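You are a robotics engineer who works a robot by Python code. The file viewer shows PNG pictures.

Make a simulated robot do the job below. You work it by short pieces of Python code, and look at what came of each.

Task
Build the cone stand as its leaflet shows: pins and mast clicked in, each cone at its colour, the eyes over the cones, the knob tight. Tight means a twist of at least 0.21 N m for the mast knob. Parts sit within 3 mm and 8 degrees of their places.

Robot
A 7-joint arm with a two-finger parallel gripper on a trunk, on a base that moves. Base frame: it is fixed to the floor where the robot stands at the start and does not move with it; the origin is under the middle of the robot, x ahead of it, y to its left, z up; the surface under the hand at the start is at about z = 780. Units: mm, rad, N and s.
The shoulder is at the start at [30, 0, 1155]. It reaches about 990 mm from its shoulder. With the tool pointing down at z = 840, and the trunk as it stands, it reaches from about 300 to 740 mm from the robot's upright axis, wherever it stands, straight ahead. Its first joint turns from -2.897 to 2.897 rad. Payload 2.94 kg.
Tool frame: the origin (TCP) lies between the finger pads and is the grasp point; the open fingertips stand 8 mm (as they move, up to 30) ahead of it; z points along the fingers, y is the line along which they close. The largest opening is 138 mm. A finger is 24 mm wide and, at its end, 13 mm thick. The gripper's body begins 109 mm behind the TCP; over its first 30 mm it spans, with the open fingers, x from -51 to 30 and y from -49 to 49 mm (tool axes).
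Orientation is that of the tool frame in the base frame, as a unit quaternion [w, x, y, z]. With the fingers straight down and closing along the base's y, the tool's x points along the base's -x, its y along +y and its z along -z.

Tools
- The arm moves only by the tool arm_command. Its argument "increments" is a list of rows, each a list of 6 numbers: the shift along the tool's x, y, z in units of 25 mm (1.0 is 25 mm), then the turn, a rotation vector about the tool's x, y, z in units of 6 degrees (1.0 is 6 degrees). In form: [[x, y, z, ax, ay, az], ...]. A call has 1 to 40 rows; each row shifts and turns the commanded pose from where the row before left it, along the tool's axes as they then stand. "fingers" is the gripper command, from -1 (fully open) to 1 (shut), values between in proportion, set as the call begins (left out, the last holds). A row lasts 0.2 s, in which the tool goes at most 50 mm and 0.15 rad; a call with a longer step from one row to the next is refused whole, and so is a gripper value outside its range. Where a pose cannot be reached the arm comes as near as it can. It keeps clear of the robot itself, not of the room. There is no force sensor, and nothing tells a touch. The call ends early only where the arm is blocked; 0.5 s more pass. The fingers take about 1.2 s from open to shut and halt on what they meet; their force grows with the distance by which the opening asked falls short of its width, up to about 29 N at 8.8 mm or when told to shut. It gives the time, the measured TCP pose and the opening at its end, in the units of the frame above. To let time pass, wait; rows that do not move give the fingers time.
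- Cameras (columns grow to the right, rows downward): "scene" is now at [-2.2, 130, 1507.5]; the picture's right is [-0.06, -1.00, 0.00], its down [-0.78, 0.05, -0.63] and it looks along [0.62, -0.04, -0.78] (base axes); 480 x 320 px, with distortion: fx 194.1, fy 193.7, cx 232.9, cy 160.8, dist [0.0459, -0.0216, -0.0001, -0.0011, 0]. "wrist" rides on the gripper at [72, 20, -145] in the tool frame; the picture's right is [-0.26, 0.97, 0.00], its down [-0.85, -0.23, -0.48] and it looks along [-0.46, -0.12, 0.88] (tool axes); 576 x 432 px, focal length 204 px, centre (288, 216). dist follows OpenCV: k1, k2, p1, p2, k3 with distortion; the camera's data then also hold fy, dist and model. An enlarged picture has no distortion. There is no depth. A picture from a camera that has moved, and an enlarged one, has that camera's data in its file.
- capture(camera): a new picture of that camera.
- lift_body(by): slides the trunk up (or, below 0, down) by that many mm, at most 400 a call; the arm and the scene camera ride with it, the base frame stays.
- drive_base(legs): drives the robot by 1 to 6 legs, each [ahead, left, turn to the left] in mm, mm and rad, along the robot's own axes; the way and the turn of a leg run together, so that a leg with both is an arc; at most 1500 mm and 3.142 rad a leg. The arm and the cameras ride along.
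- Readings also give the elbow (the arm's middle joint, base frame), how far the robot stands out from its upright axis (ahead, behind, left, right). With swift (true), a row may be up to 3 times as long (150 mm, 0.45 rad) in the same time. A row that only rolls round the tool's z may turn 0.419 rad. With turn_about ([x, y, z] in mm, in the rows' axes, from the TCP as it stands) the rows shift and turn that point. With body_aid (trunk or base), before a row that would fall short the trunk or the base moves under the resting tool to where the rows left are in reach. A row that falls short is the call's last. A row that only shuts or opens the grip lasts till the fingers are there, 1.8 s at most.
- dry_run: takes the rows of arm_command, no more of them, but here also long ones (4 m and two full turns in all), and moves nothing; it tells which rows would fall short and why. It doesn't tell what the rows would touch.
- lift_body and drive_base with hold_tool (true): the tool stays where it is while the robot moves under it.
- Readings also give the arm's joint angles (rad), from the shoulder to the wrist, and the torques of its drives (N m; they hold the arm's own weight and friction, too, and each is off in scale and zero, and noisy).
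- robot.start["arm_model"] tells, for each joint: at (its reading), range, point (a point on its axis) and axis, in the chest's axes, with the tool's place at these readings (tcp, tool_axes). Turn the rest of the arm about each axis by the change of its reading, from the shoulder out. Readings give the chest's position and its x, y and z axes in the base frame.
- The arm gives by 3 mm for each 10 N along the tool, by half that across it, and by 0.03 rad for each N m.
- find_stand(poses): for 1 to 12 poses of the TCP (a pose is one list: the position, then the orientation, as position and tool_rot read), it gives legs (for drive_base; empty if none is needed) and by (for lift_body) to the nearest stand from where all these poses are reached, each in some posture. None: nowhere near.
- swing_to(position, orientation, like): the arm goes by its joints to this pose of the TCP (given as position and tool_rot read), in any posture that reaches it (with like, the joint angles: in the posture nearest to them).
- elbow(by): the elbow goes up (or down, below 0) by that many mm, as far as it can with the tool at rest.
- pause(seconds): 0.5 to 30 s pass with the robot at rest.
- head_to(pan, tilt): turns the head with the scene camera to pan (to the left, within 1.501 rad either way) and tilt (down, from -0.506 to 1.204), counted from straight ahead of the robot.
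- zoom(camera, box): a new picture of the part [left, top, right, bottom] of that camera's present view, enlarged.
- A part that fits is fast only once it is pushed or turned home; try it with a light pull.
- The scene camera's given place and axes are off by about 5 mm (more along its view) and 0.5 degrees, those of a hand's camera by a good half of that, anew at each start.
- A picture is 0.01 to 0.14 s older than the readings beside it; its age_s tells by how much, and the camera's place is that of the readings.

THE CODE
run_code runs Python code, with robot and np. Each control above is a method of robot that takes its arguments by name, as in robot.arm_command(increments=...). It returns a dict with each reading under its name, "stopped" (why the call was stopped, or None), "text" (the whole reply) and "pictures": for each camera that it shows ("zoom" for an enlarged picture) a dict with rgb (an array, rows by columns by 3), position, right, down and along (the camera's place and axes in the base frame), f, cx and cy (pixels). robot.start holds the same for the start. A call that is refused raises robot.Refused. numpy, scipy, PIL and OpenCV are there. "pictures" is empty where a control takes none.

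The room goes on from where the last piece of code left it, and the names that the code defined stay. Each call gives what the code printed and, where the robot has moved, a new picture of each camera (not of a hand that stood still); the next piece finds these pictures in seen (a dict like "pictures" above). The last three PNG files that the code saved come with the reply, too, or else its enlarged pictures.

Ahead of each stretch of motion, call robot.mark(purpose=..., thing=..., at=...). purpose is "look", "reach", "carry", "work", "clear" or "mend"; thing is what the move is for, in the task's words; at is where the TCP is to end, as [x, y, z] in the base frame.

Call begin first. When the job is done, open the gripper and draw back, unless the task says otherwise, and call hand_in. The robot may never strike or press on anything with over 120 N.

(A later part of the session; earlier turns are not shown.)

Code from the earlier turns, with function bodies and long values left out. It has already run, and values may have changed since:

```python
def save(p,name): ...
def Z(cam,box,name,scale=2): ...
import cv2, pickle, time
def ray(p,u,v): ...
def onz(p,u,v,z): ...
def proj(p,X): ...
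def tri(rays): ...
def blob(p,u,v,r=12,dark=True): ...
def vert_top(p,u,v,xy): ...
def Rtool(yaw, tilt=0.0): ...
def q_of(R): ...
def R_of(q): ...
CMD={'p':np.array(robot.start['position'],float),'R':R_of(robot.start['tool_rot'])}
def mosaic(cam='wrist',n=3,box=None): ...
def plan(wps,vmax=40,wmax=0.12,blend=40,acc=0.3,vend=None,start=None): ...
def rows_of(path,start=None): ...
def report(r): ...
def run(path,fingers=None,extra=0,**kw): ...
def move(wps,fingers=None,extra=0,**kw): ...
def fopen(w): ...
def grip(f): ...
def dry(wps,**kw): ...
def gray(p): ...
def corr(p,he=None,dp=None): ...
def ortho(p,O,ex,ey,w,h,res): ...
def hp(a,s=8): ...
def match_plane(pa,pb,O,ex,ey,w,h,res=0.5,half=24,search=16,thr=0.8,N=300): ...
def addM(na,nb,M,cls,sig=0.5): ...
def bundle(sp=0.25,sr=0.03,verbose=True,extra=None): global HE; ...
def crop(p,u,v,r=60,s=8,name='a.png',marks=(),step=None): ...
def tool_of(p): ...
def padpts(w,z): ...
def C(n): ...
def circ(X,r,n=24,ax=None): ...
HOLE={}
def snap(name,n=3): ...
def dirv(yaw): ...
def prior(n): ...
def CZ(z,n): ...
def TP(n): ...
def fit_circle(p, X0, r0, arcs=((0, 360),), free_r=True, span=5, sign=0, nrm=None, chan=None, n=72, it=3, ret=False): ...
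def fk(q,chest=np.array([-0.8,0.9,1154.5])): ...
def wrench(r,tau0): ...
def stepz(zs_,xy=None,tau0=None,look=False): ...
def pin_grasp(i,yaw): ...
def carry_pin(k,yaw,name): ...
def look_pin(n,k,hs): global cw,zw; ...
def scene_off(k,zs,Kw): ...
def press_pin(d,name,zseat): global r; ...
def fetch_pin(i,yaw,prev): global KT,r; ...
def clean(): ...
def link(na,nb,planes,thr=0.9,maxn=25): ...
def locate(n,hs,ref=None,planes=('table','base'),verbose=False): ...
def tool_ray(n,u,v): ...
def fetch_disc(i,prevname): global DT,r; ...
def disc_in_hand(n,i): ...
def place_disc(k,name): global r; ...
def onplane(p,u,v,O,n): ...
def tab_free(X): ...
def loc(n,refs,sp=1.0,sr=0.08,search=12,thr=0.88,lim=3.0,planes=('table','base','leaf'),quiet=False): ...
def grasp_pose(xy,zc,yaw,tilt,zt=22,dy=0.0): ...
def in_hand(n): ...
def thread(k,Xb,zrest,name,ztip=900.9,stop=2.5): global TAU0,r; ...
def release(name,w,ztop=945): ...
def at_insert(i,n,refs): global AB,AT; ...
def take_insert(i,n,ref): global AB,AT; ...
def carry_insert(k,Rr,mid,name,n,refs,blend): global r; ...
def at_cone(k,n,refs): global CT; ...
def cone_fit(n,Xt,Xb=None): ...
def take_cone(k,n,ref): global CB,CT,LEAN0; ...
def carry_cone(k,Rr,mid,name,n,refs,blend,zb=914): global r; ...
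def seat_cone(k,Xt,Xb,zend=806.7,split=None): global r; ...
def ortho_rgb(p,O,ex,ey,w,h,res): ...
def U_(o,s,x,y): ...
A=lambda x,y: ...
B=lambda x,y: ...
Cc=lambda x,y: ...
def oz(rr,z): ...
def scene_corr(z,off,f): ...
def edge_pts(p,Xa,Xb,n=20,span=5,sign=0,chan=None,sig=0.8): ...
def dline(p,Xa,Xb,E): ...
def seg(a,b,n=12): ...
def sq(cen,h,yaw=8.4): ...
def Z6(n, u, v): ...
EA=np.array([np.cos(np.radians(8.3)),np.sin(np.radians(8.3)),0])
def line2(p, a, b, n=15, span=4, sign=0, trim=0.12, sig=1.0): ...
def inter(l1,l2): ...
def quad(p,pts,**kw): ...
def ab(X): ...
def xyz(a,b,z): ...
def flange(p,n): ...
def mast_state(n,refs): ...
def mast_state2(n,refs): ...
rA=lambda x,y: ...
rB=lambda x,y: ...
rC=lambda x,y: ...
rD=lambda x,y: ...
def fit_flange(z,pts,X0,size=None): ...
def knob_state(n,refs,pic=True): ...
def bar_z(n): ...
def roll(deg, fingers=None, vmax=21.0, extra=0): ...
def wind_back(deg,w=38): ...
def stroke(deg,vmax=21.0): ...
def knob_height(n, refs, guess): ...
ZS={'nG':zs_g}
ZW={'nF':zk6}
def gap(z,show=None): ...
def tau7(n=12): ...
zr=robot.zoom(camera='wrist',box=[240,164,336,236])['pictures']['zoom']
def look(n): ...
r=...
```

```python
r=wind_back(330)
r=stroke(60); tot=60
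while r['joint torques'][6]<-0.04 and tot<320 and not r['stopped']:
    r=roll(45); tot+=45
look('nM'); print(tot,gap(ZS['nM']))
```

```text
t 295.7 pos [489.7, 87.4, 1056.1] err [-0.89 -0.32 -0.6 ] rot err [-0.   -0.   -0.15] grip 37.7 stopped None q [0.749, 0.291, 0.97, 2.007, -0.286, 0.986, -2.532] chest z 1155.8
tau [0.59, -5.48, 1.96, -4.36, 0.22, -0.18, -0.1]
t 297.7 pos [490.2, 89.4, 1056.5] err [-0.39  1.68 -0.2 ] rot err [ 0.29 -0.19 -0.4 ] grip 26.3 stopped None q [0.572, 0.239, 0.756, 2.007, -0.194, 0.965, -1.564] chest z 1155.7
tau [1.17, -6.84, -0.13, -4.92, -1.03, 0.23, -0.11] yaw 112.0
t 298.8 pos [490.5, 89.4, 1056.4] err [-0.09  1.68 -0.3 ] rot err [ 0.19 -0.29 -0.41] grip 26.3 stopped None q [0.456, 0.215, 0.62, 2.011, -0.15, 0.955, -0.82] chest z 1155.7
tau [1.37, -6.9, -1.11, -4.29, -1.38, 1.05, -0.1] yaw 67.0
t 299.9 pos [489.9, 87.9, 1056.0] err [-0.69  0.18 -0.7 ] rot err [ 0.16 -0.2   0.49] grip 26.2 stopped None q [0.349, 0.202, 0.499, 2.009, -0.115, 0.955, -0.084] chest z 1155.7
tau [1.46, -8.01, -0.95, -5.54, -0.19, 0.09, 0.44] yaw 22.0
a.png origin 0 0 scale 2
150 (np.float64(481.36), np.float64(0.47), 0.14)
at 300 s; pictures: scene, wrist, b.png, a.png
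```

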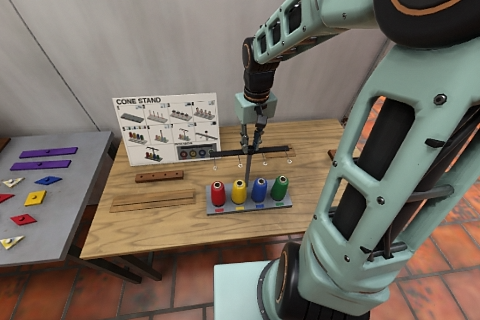

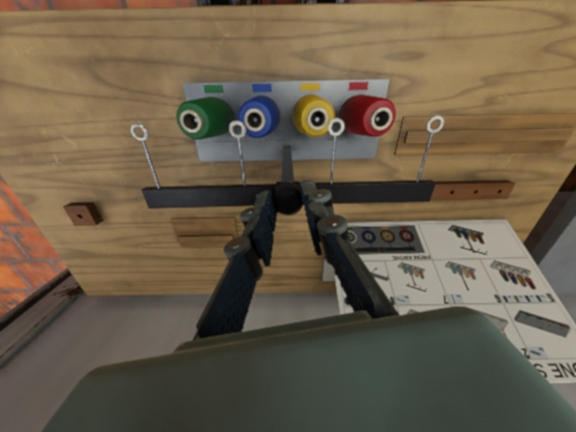

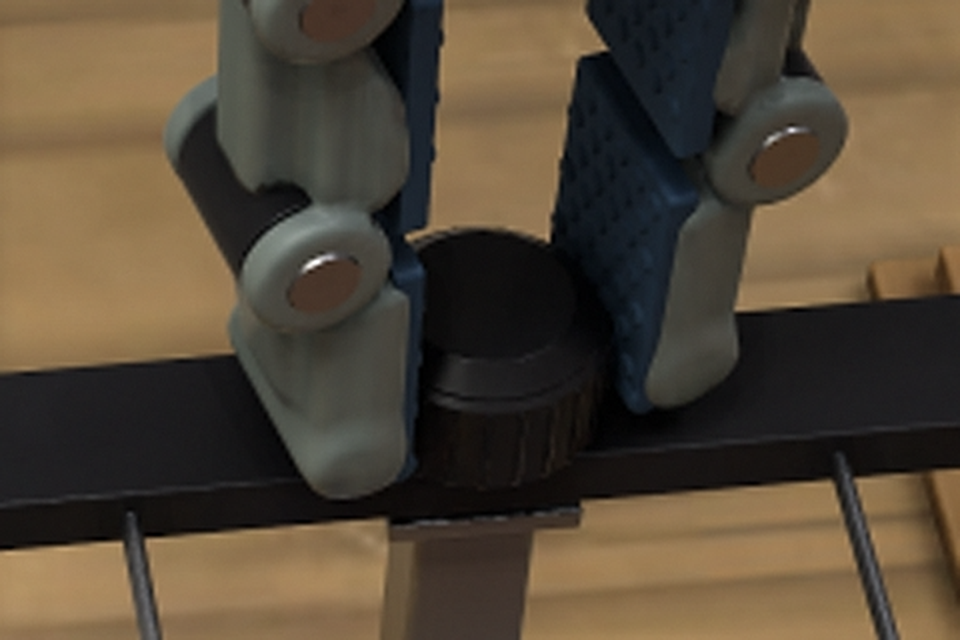

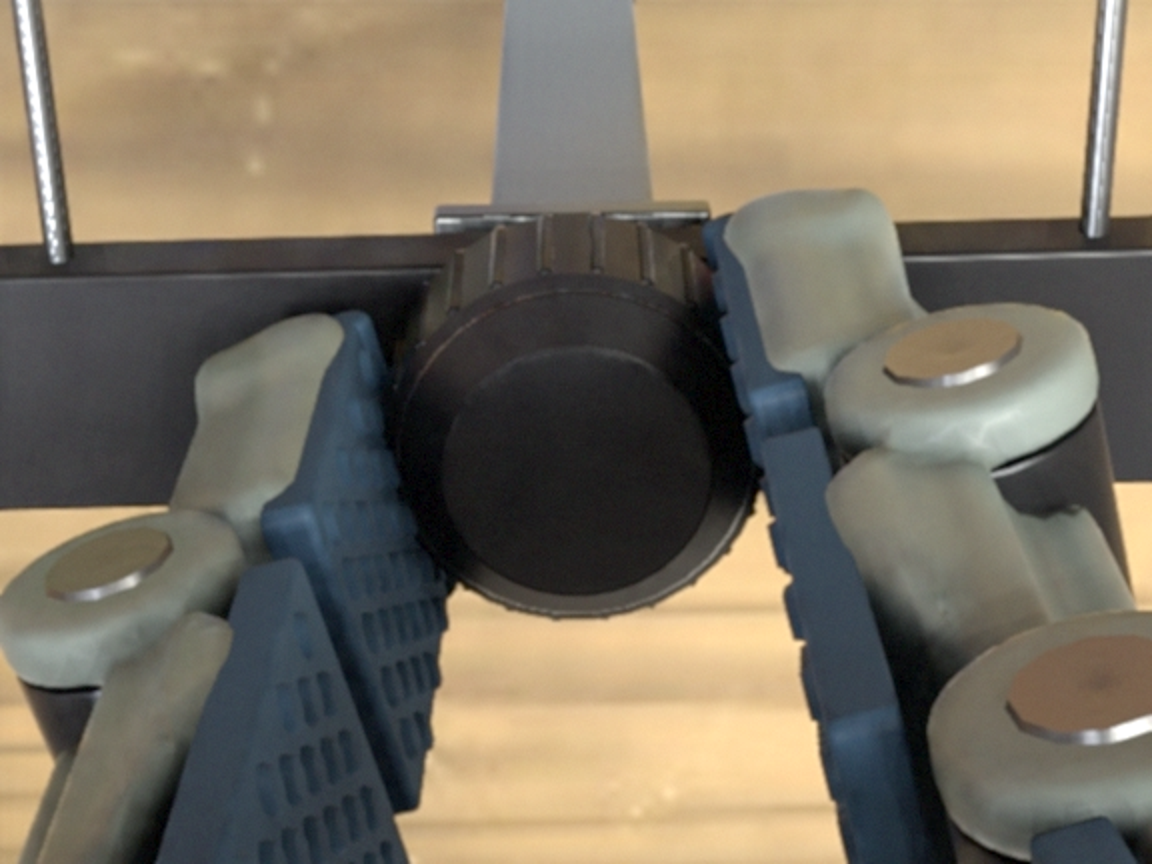

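```python
p0=CMD['p'].copy(); end=np.array([440,70,1150.])
robot.mark(purpose='clear',thing='knob',at=[float(x) for x in end])
grip(fopen(60))
zr=robot.zoom(camera='wrist',box=[240,164,336,236])['pictures']['zoom']; crop(zr,288,216,288,2,'a.png')
wp=[(p0+[0,0,55],CMD['R']),(end,CMD['R'])]; dry(wp,blend=25)
r=move(wp,blend=25,fingers=-1,extra=1)
p=snap('fin'); P,R=loc('fin',['nC','rC','nF','kR','s2']); save(p,'b.png')
zs=Z('scene',[190,130,310,222],'c.png',2)
```

```text
t 300.6 pos [491.7, 86.3, 1059.4] err [ 1.11 -1.42  2.7 ] rot err [ 0.16 -0.2  -0.57] grip 60.5 stopped None q [0.349, 0.199, 0.496, 2.005, -0.113, 0.96, -0.07] chest z 1155.8
a.png origin 0 0 scale 2
7 rows: every row is in reach
t 303.9 pos [439.1, 69.9, 1151.5] err [-0.9 -0.1  1.5] rot err [ 0.09 -0.45 -0.55] grip 137.6 stopped None q [-0.55, -0.077, -0.445, 2.007, -0.033, 1.196, -0.155] chest z 1155.6
fin pts {'table': 89, 'base': 12, 'leaf': 107} dp [-0.33  0.04 -0.24  0.01 -0.08  0.09] rms 0.26 P [ 438.76   69.84 1150.82] P-cmd [-1.24 -0.16  0.82] P-read [-0.34 -0.06 -0.68] rot-cmd [ 0.18 -0.29 -0.55]
at 304 s; pictures: scene, wrist, a.png, b.png, c.png
```

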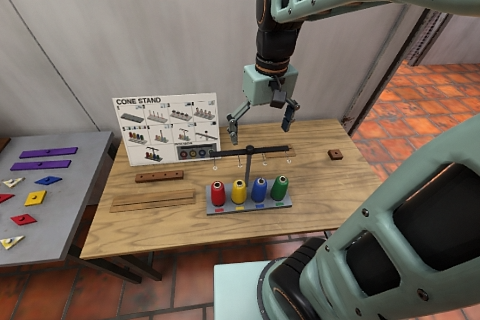

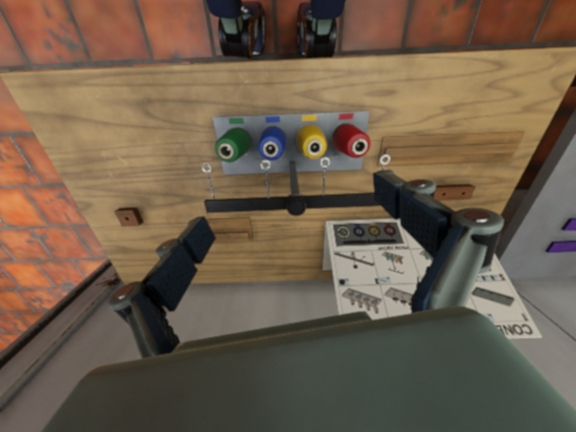

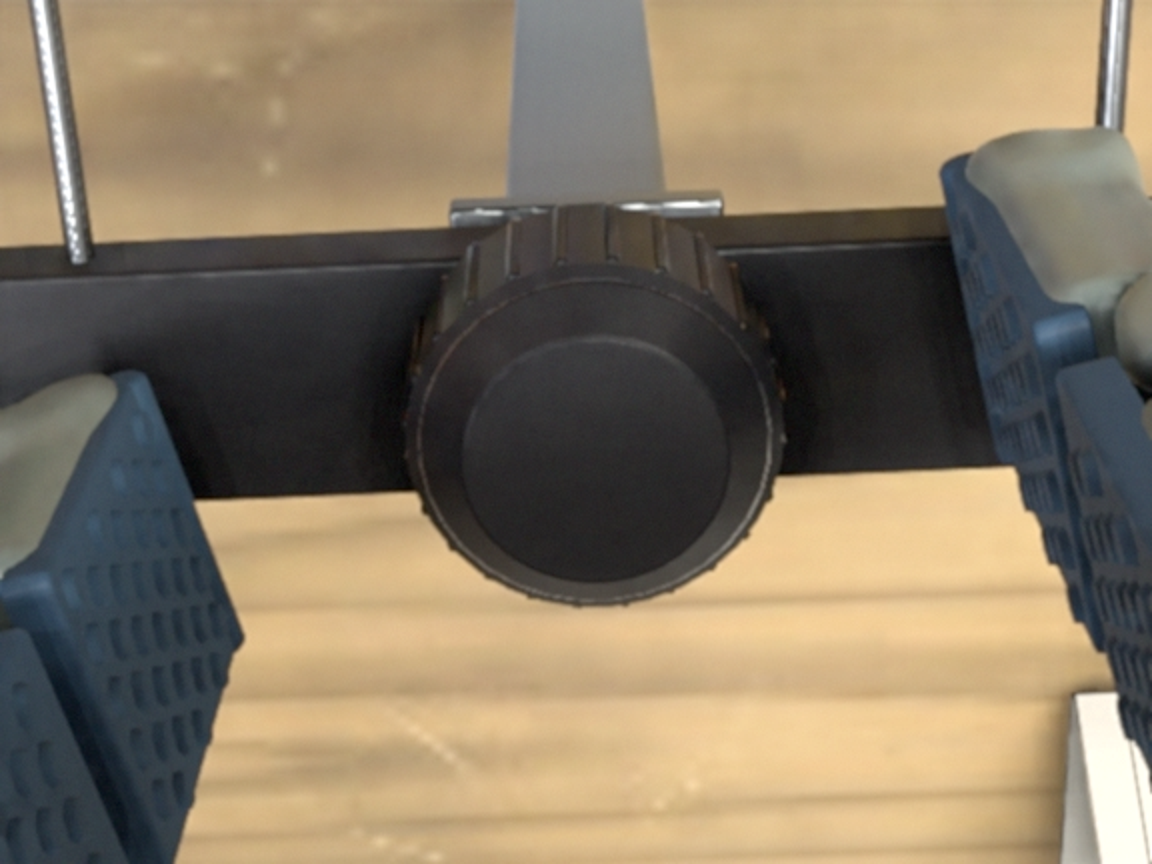

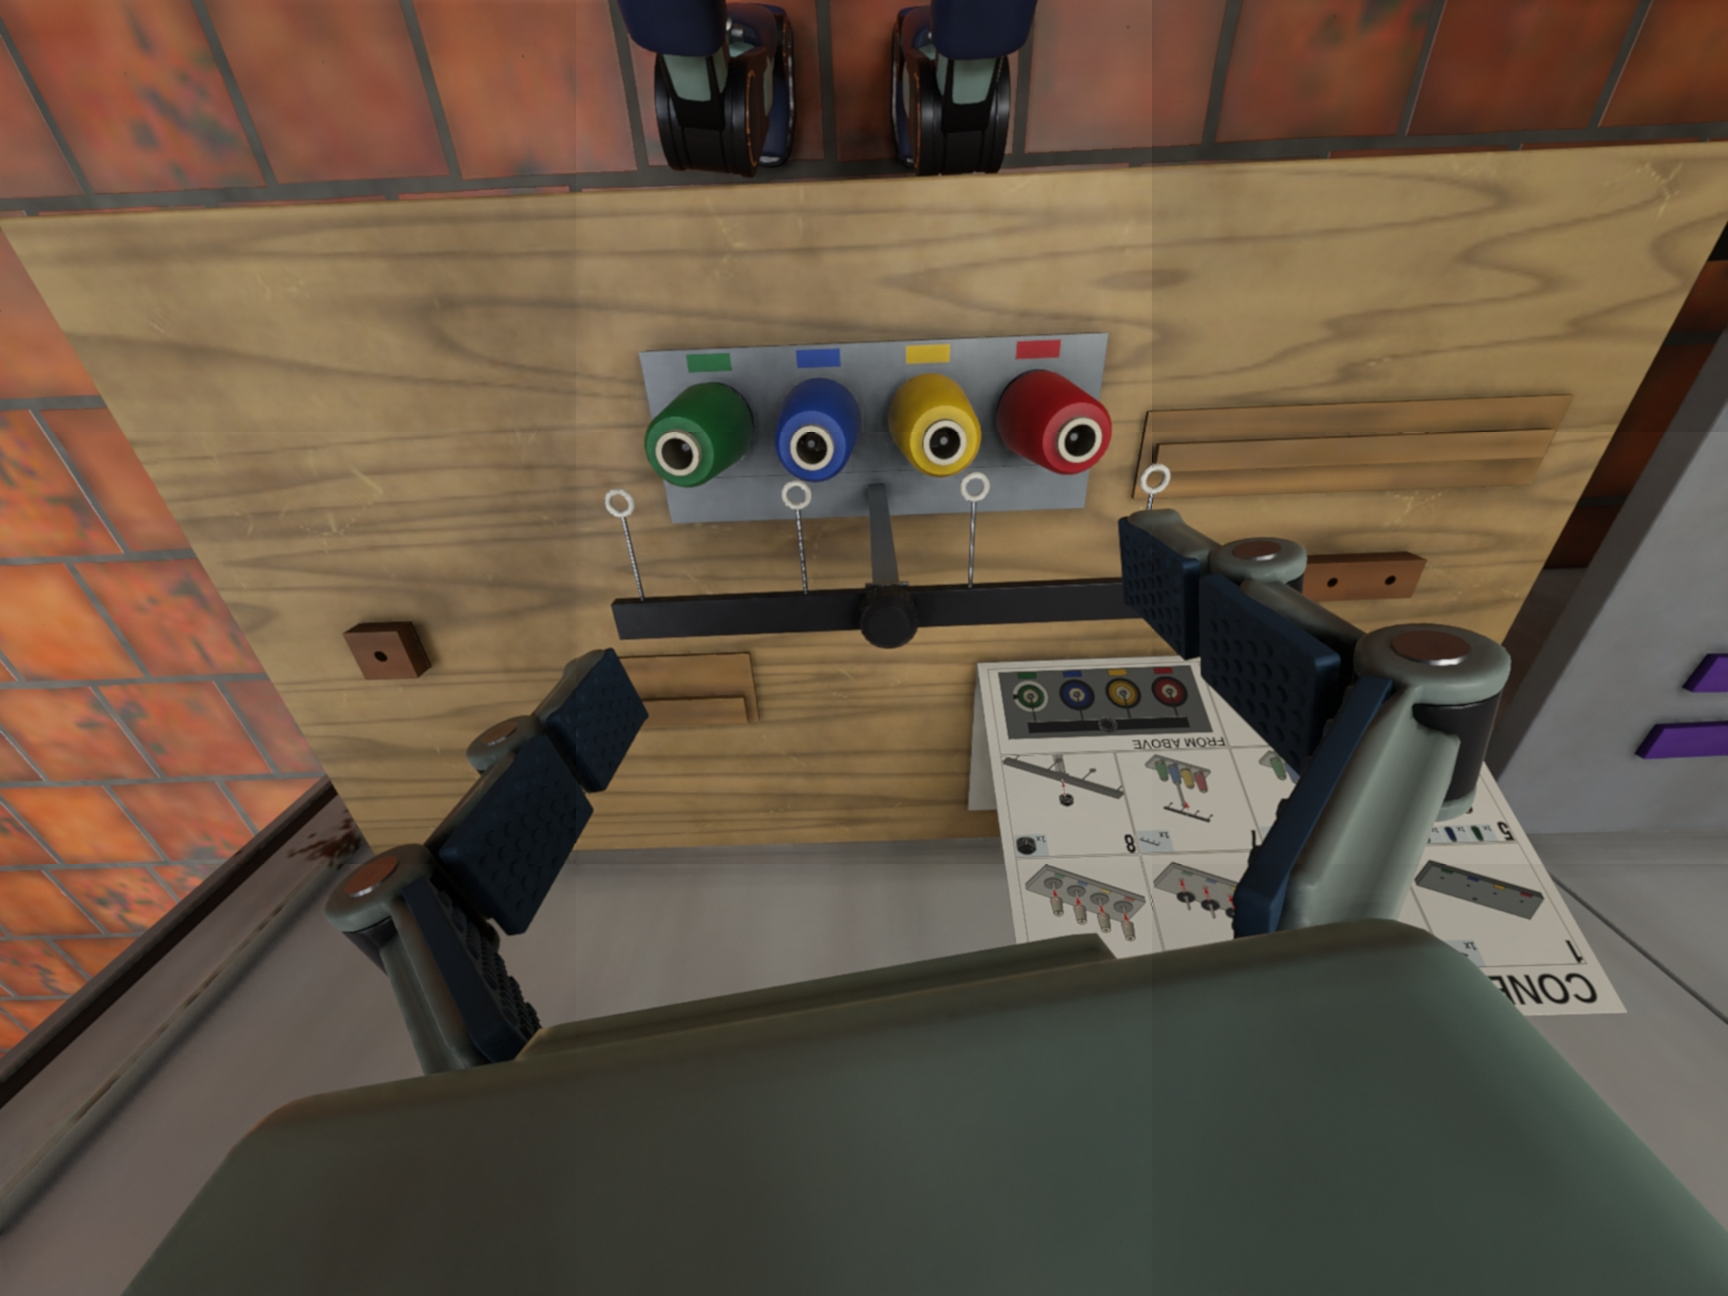

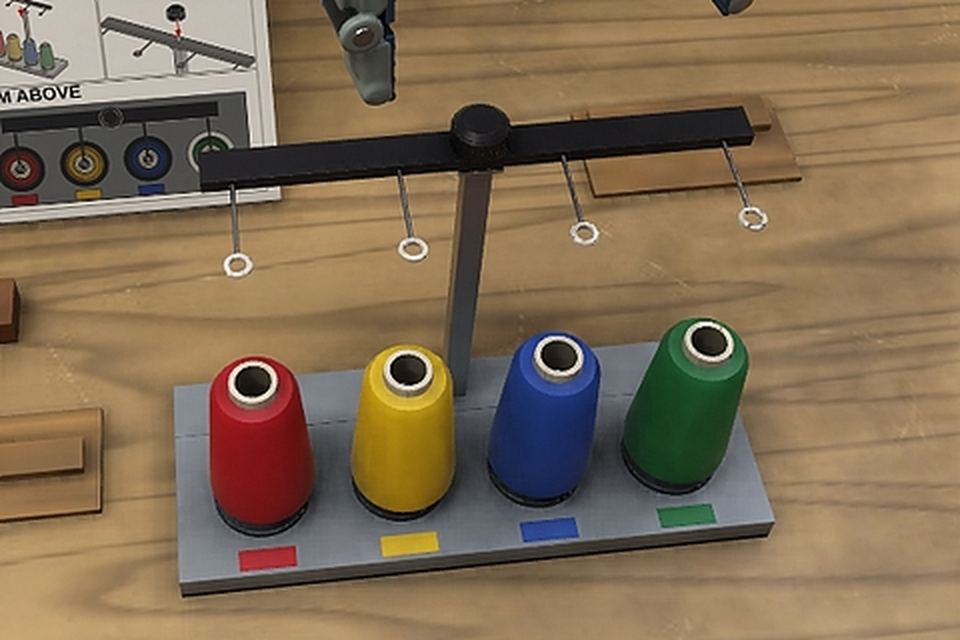

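```python
c=C('fin'); c1=C('nF'); c0=C('rF'); c2=C('nC')
for k in 'RYBG':
    h=HOLE[k]; u=proj(c,np.r_[h[:2],918]); z=Z6('fin',*u)
    T=fit_circle(z,np.r_[h[:2],918],12.6,span=8,sign=-1); T=fit_circle(z,T[0],12.6,span=3,sign=-1)
    u=proj(c,np.r_[h[:2],1020.8]); z=Z6('fin',*u)
    E_=fit_circle(z,np.r_[h[:2],1020.8],6.48,((-180,-30),(30,180)),span=8,sign=-1); E_=fit_circle(z,E_[0],6.48,((-180,-30),(30,180)),span=3,sign=-1)
    print(k,'cone top - pin axis',(T[0]-h)[:2],T[1],'| eye - pin axis',(E_[0]-h)[:2],E_[1],ab(E_[0]))
u=proj(c,xyz(498,16,801)); z=Z6('fin',*u); u=proj(z,xyz(498,16,801)); crop(z,u[0],u[1],70,8,'a.png',[proj(z,sq(xyz(497.96,15.94,800.66),7,8.3))])
zs=Z('scene',[238,176,256,188],'b.png',2)
ZS['fin']=Z('scene',[235,138,265,158],'c.png',2); print(gap(ZS['fin']),ZS['fin']['position'],ZS['nG']['position'],ZS['nI']['position'])
```

```text
R cone top - pin axis [ 1.72 -0.46] 12.62 | eye - pin axis [-0.43 -0.05] 6.52 [ 439.71  136.3  1020.8 ]
Y cone top - pin axis [ 0.27 -0.85] 12.58 | eye - pin axis [0.08 0.07] 6.44 [ 440.11   56.35 1020.8 ]
B cone top - pin axis [ 0.23 -0.08] 12.61 | eye - pin axis [0.68 0.11] 6.52 [ 440.62  -23.67 1020.8 ]
G cone top - pin axis [ 0.55 -0.43] 12.61 | eye - pin axis [1.27 0.16] 6.47 [ 441.12 -103.67 1020.8 ]
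a.png origin 218 162 scale 8
(np.float64(481.52), np.float64(-0.05), 0.106) [  49.2  131.8 1508. ] [  49.4  131.9 1507.6] [  49.5  132.  1507.9]
at 304 s; pictures: a.png, b.png, c.png
```

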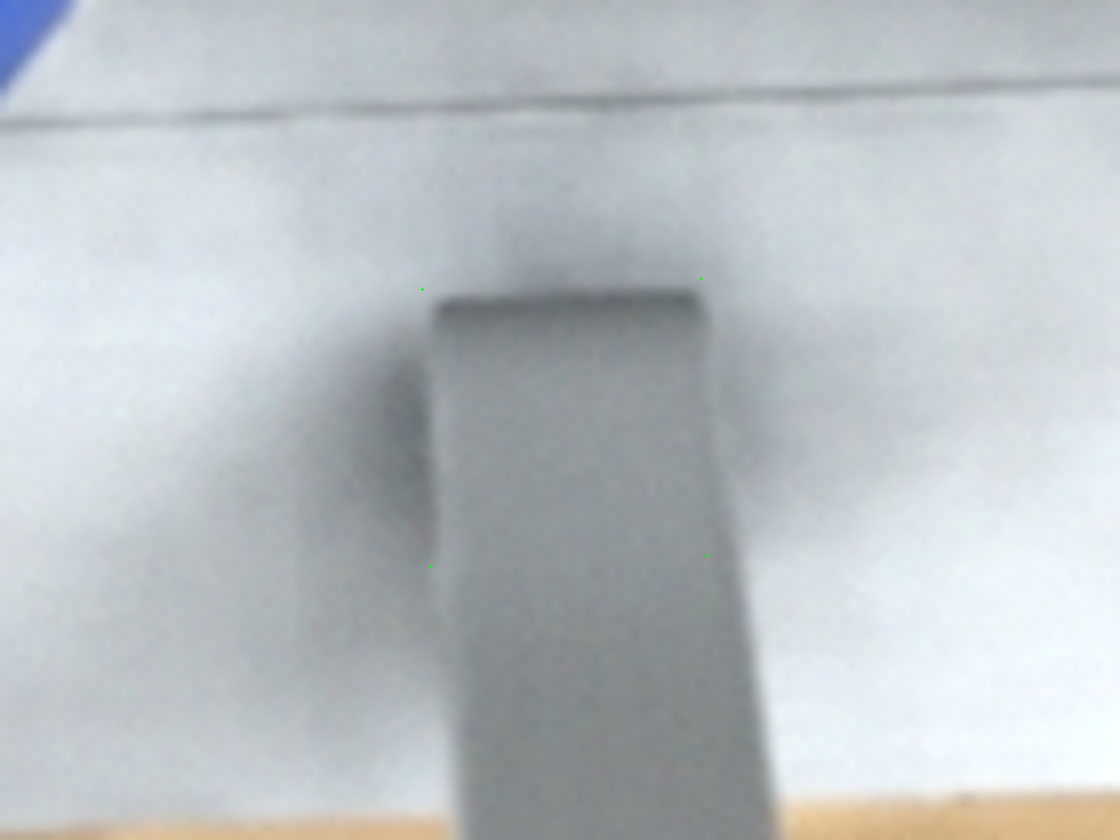

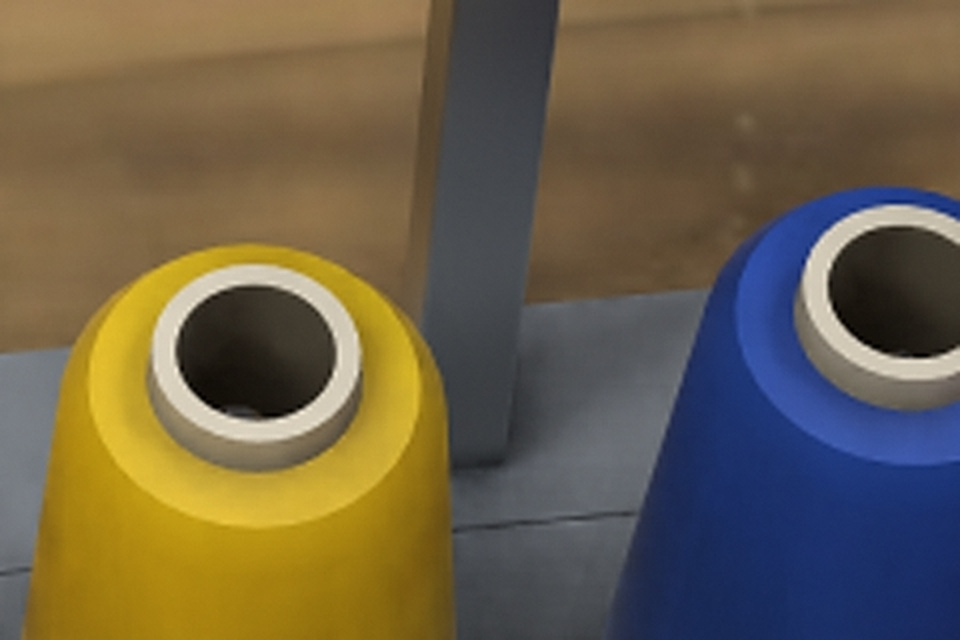

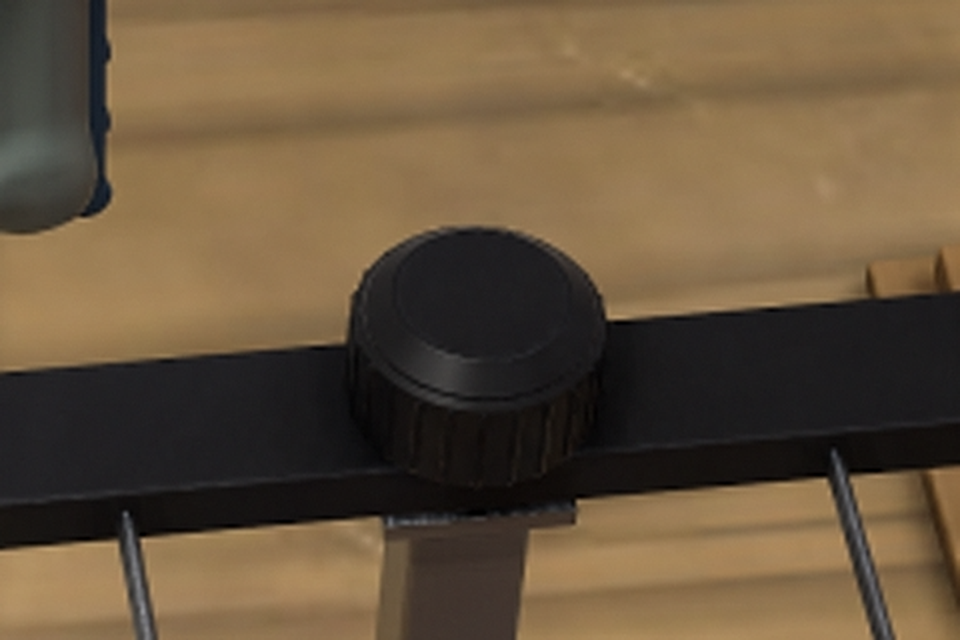

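Request:
hand_in()

```text
Handed in.
```

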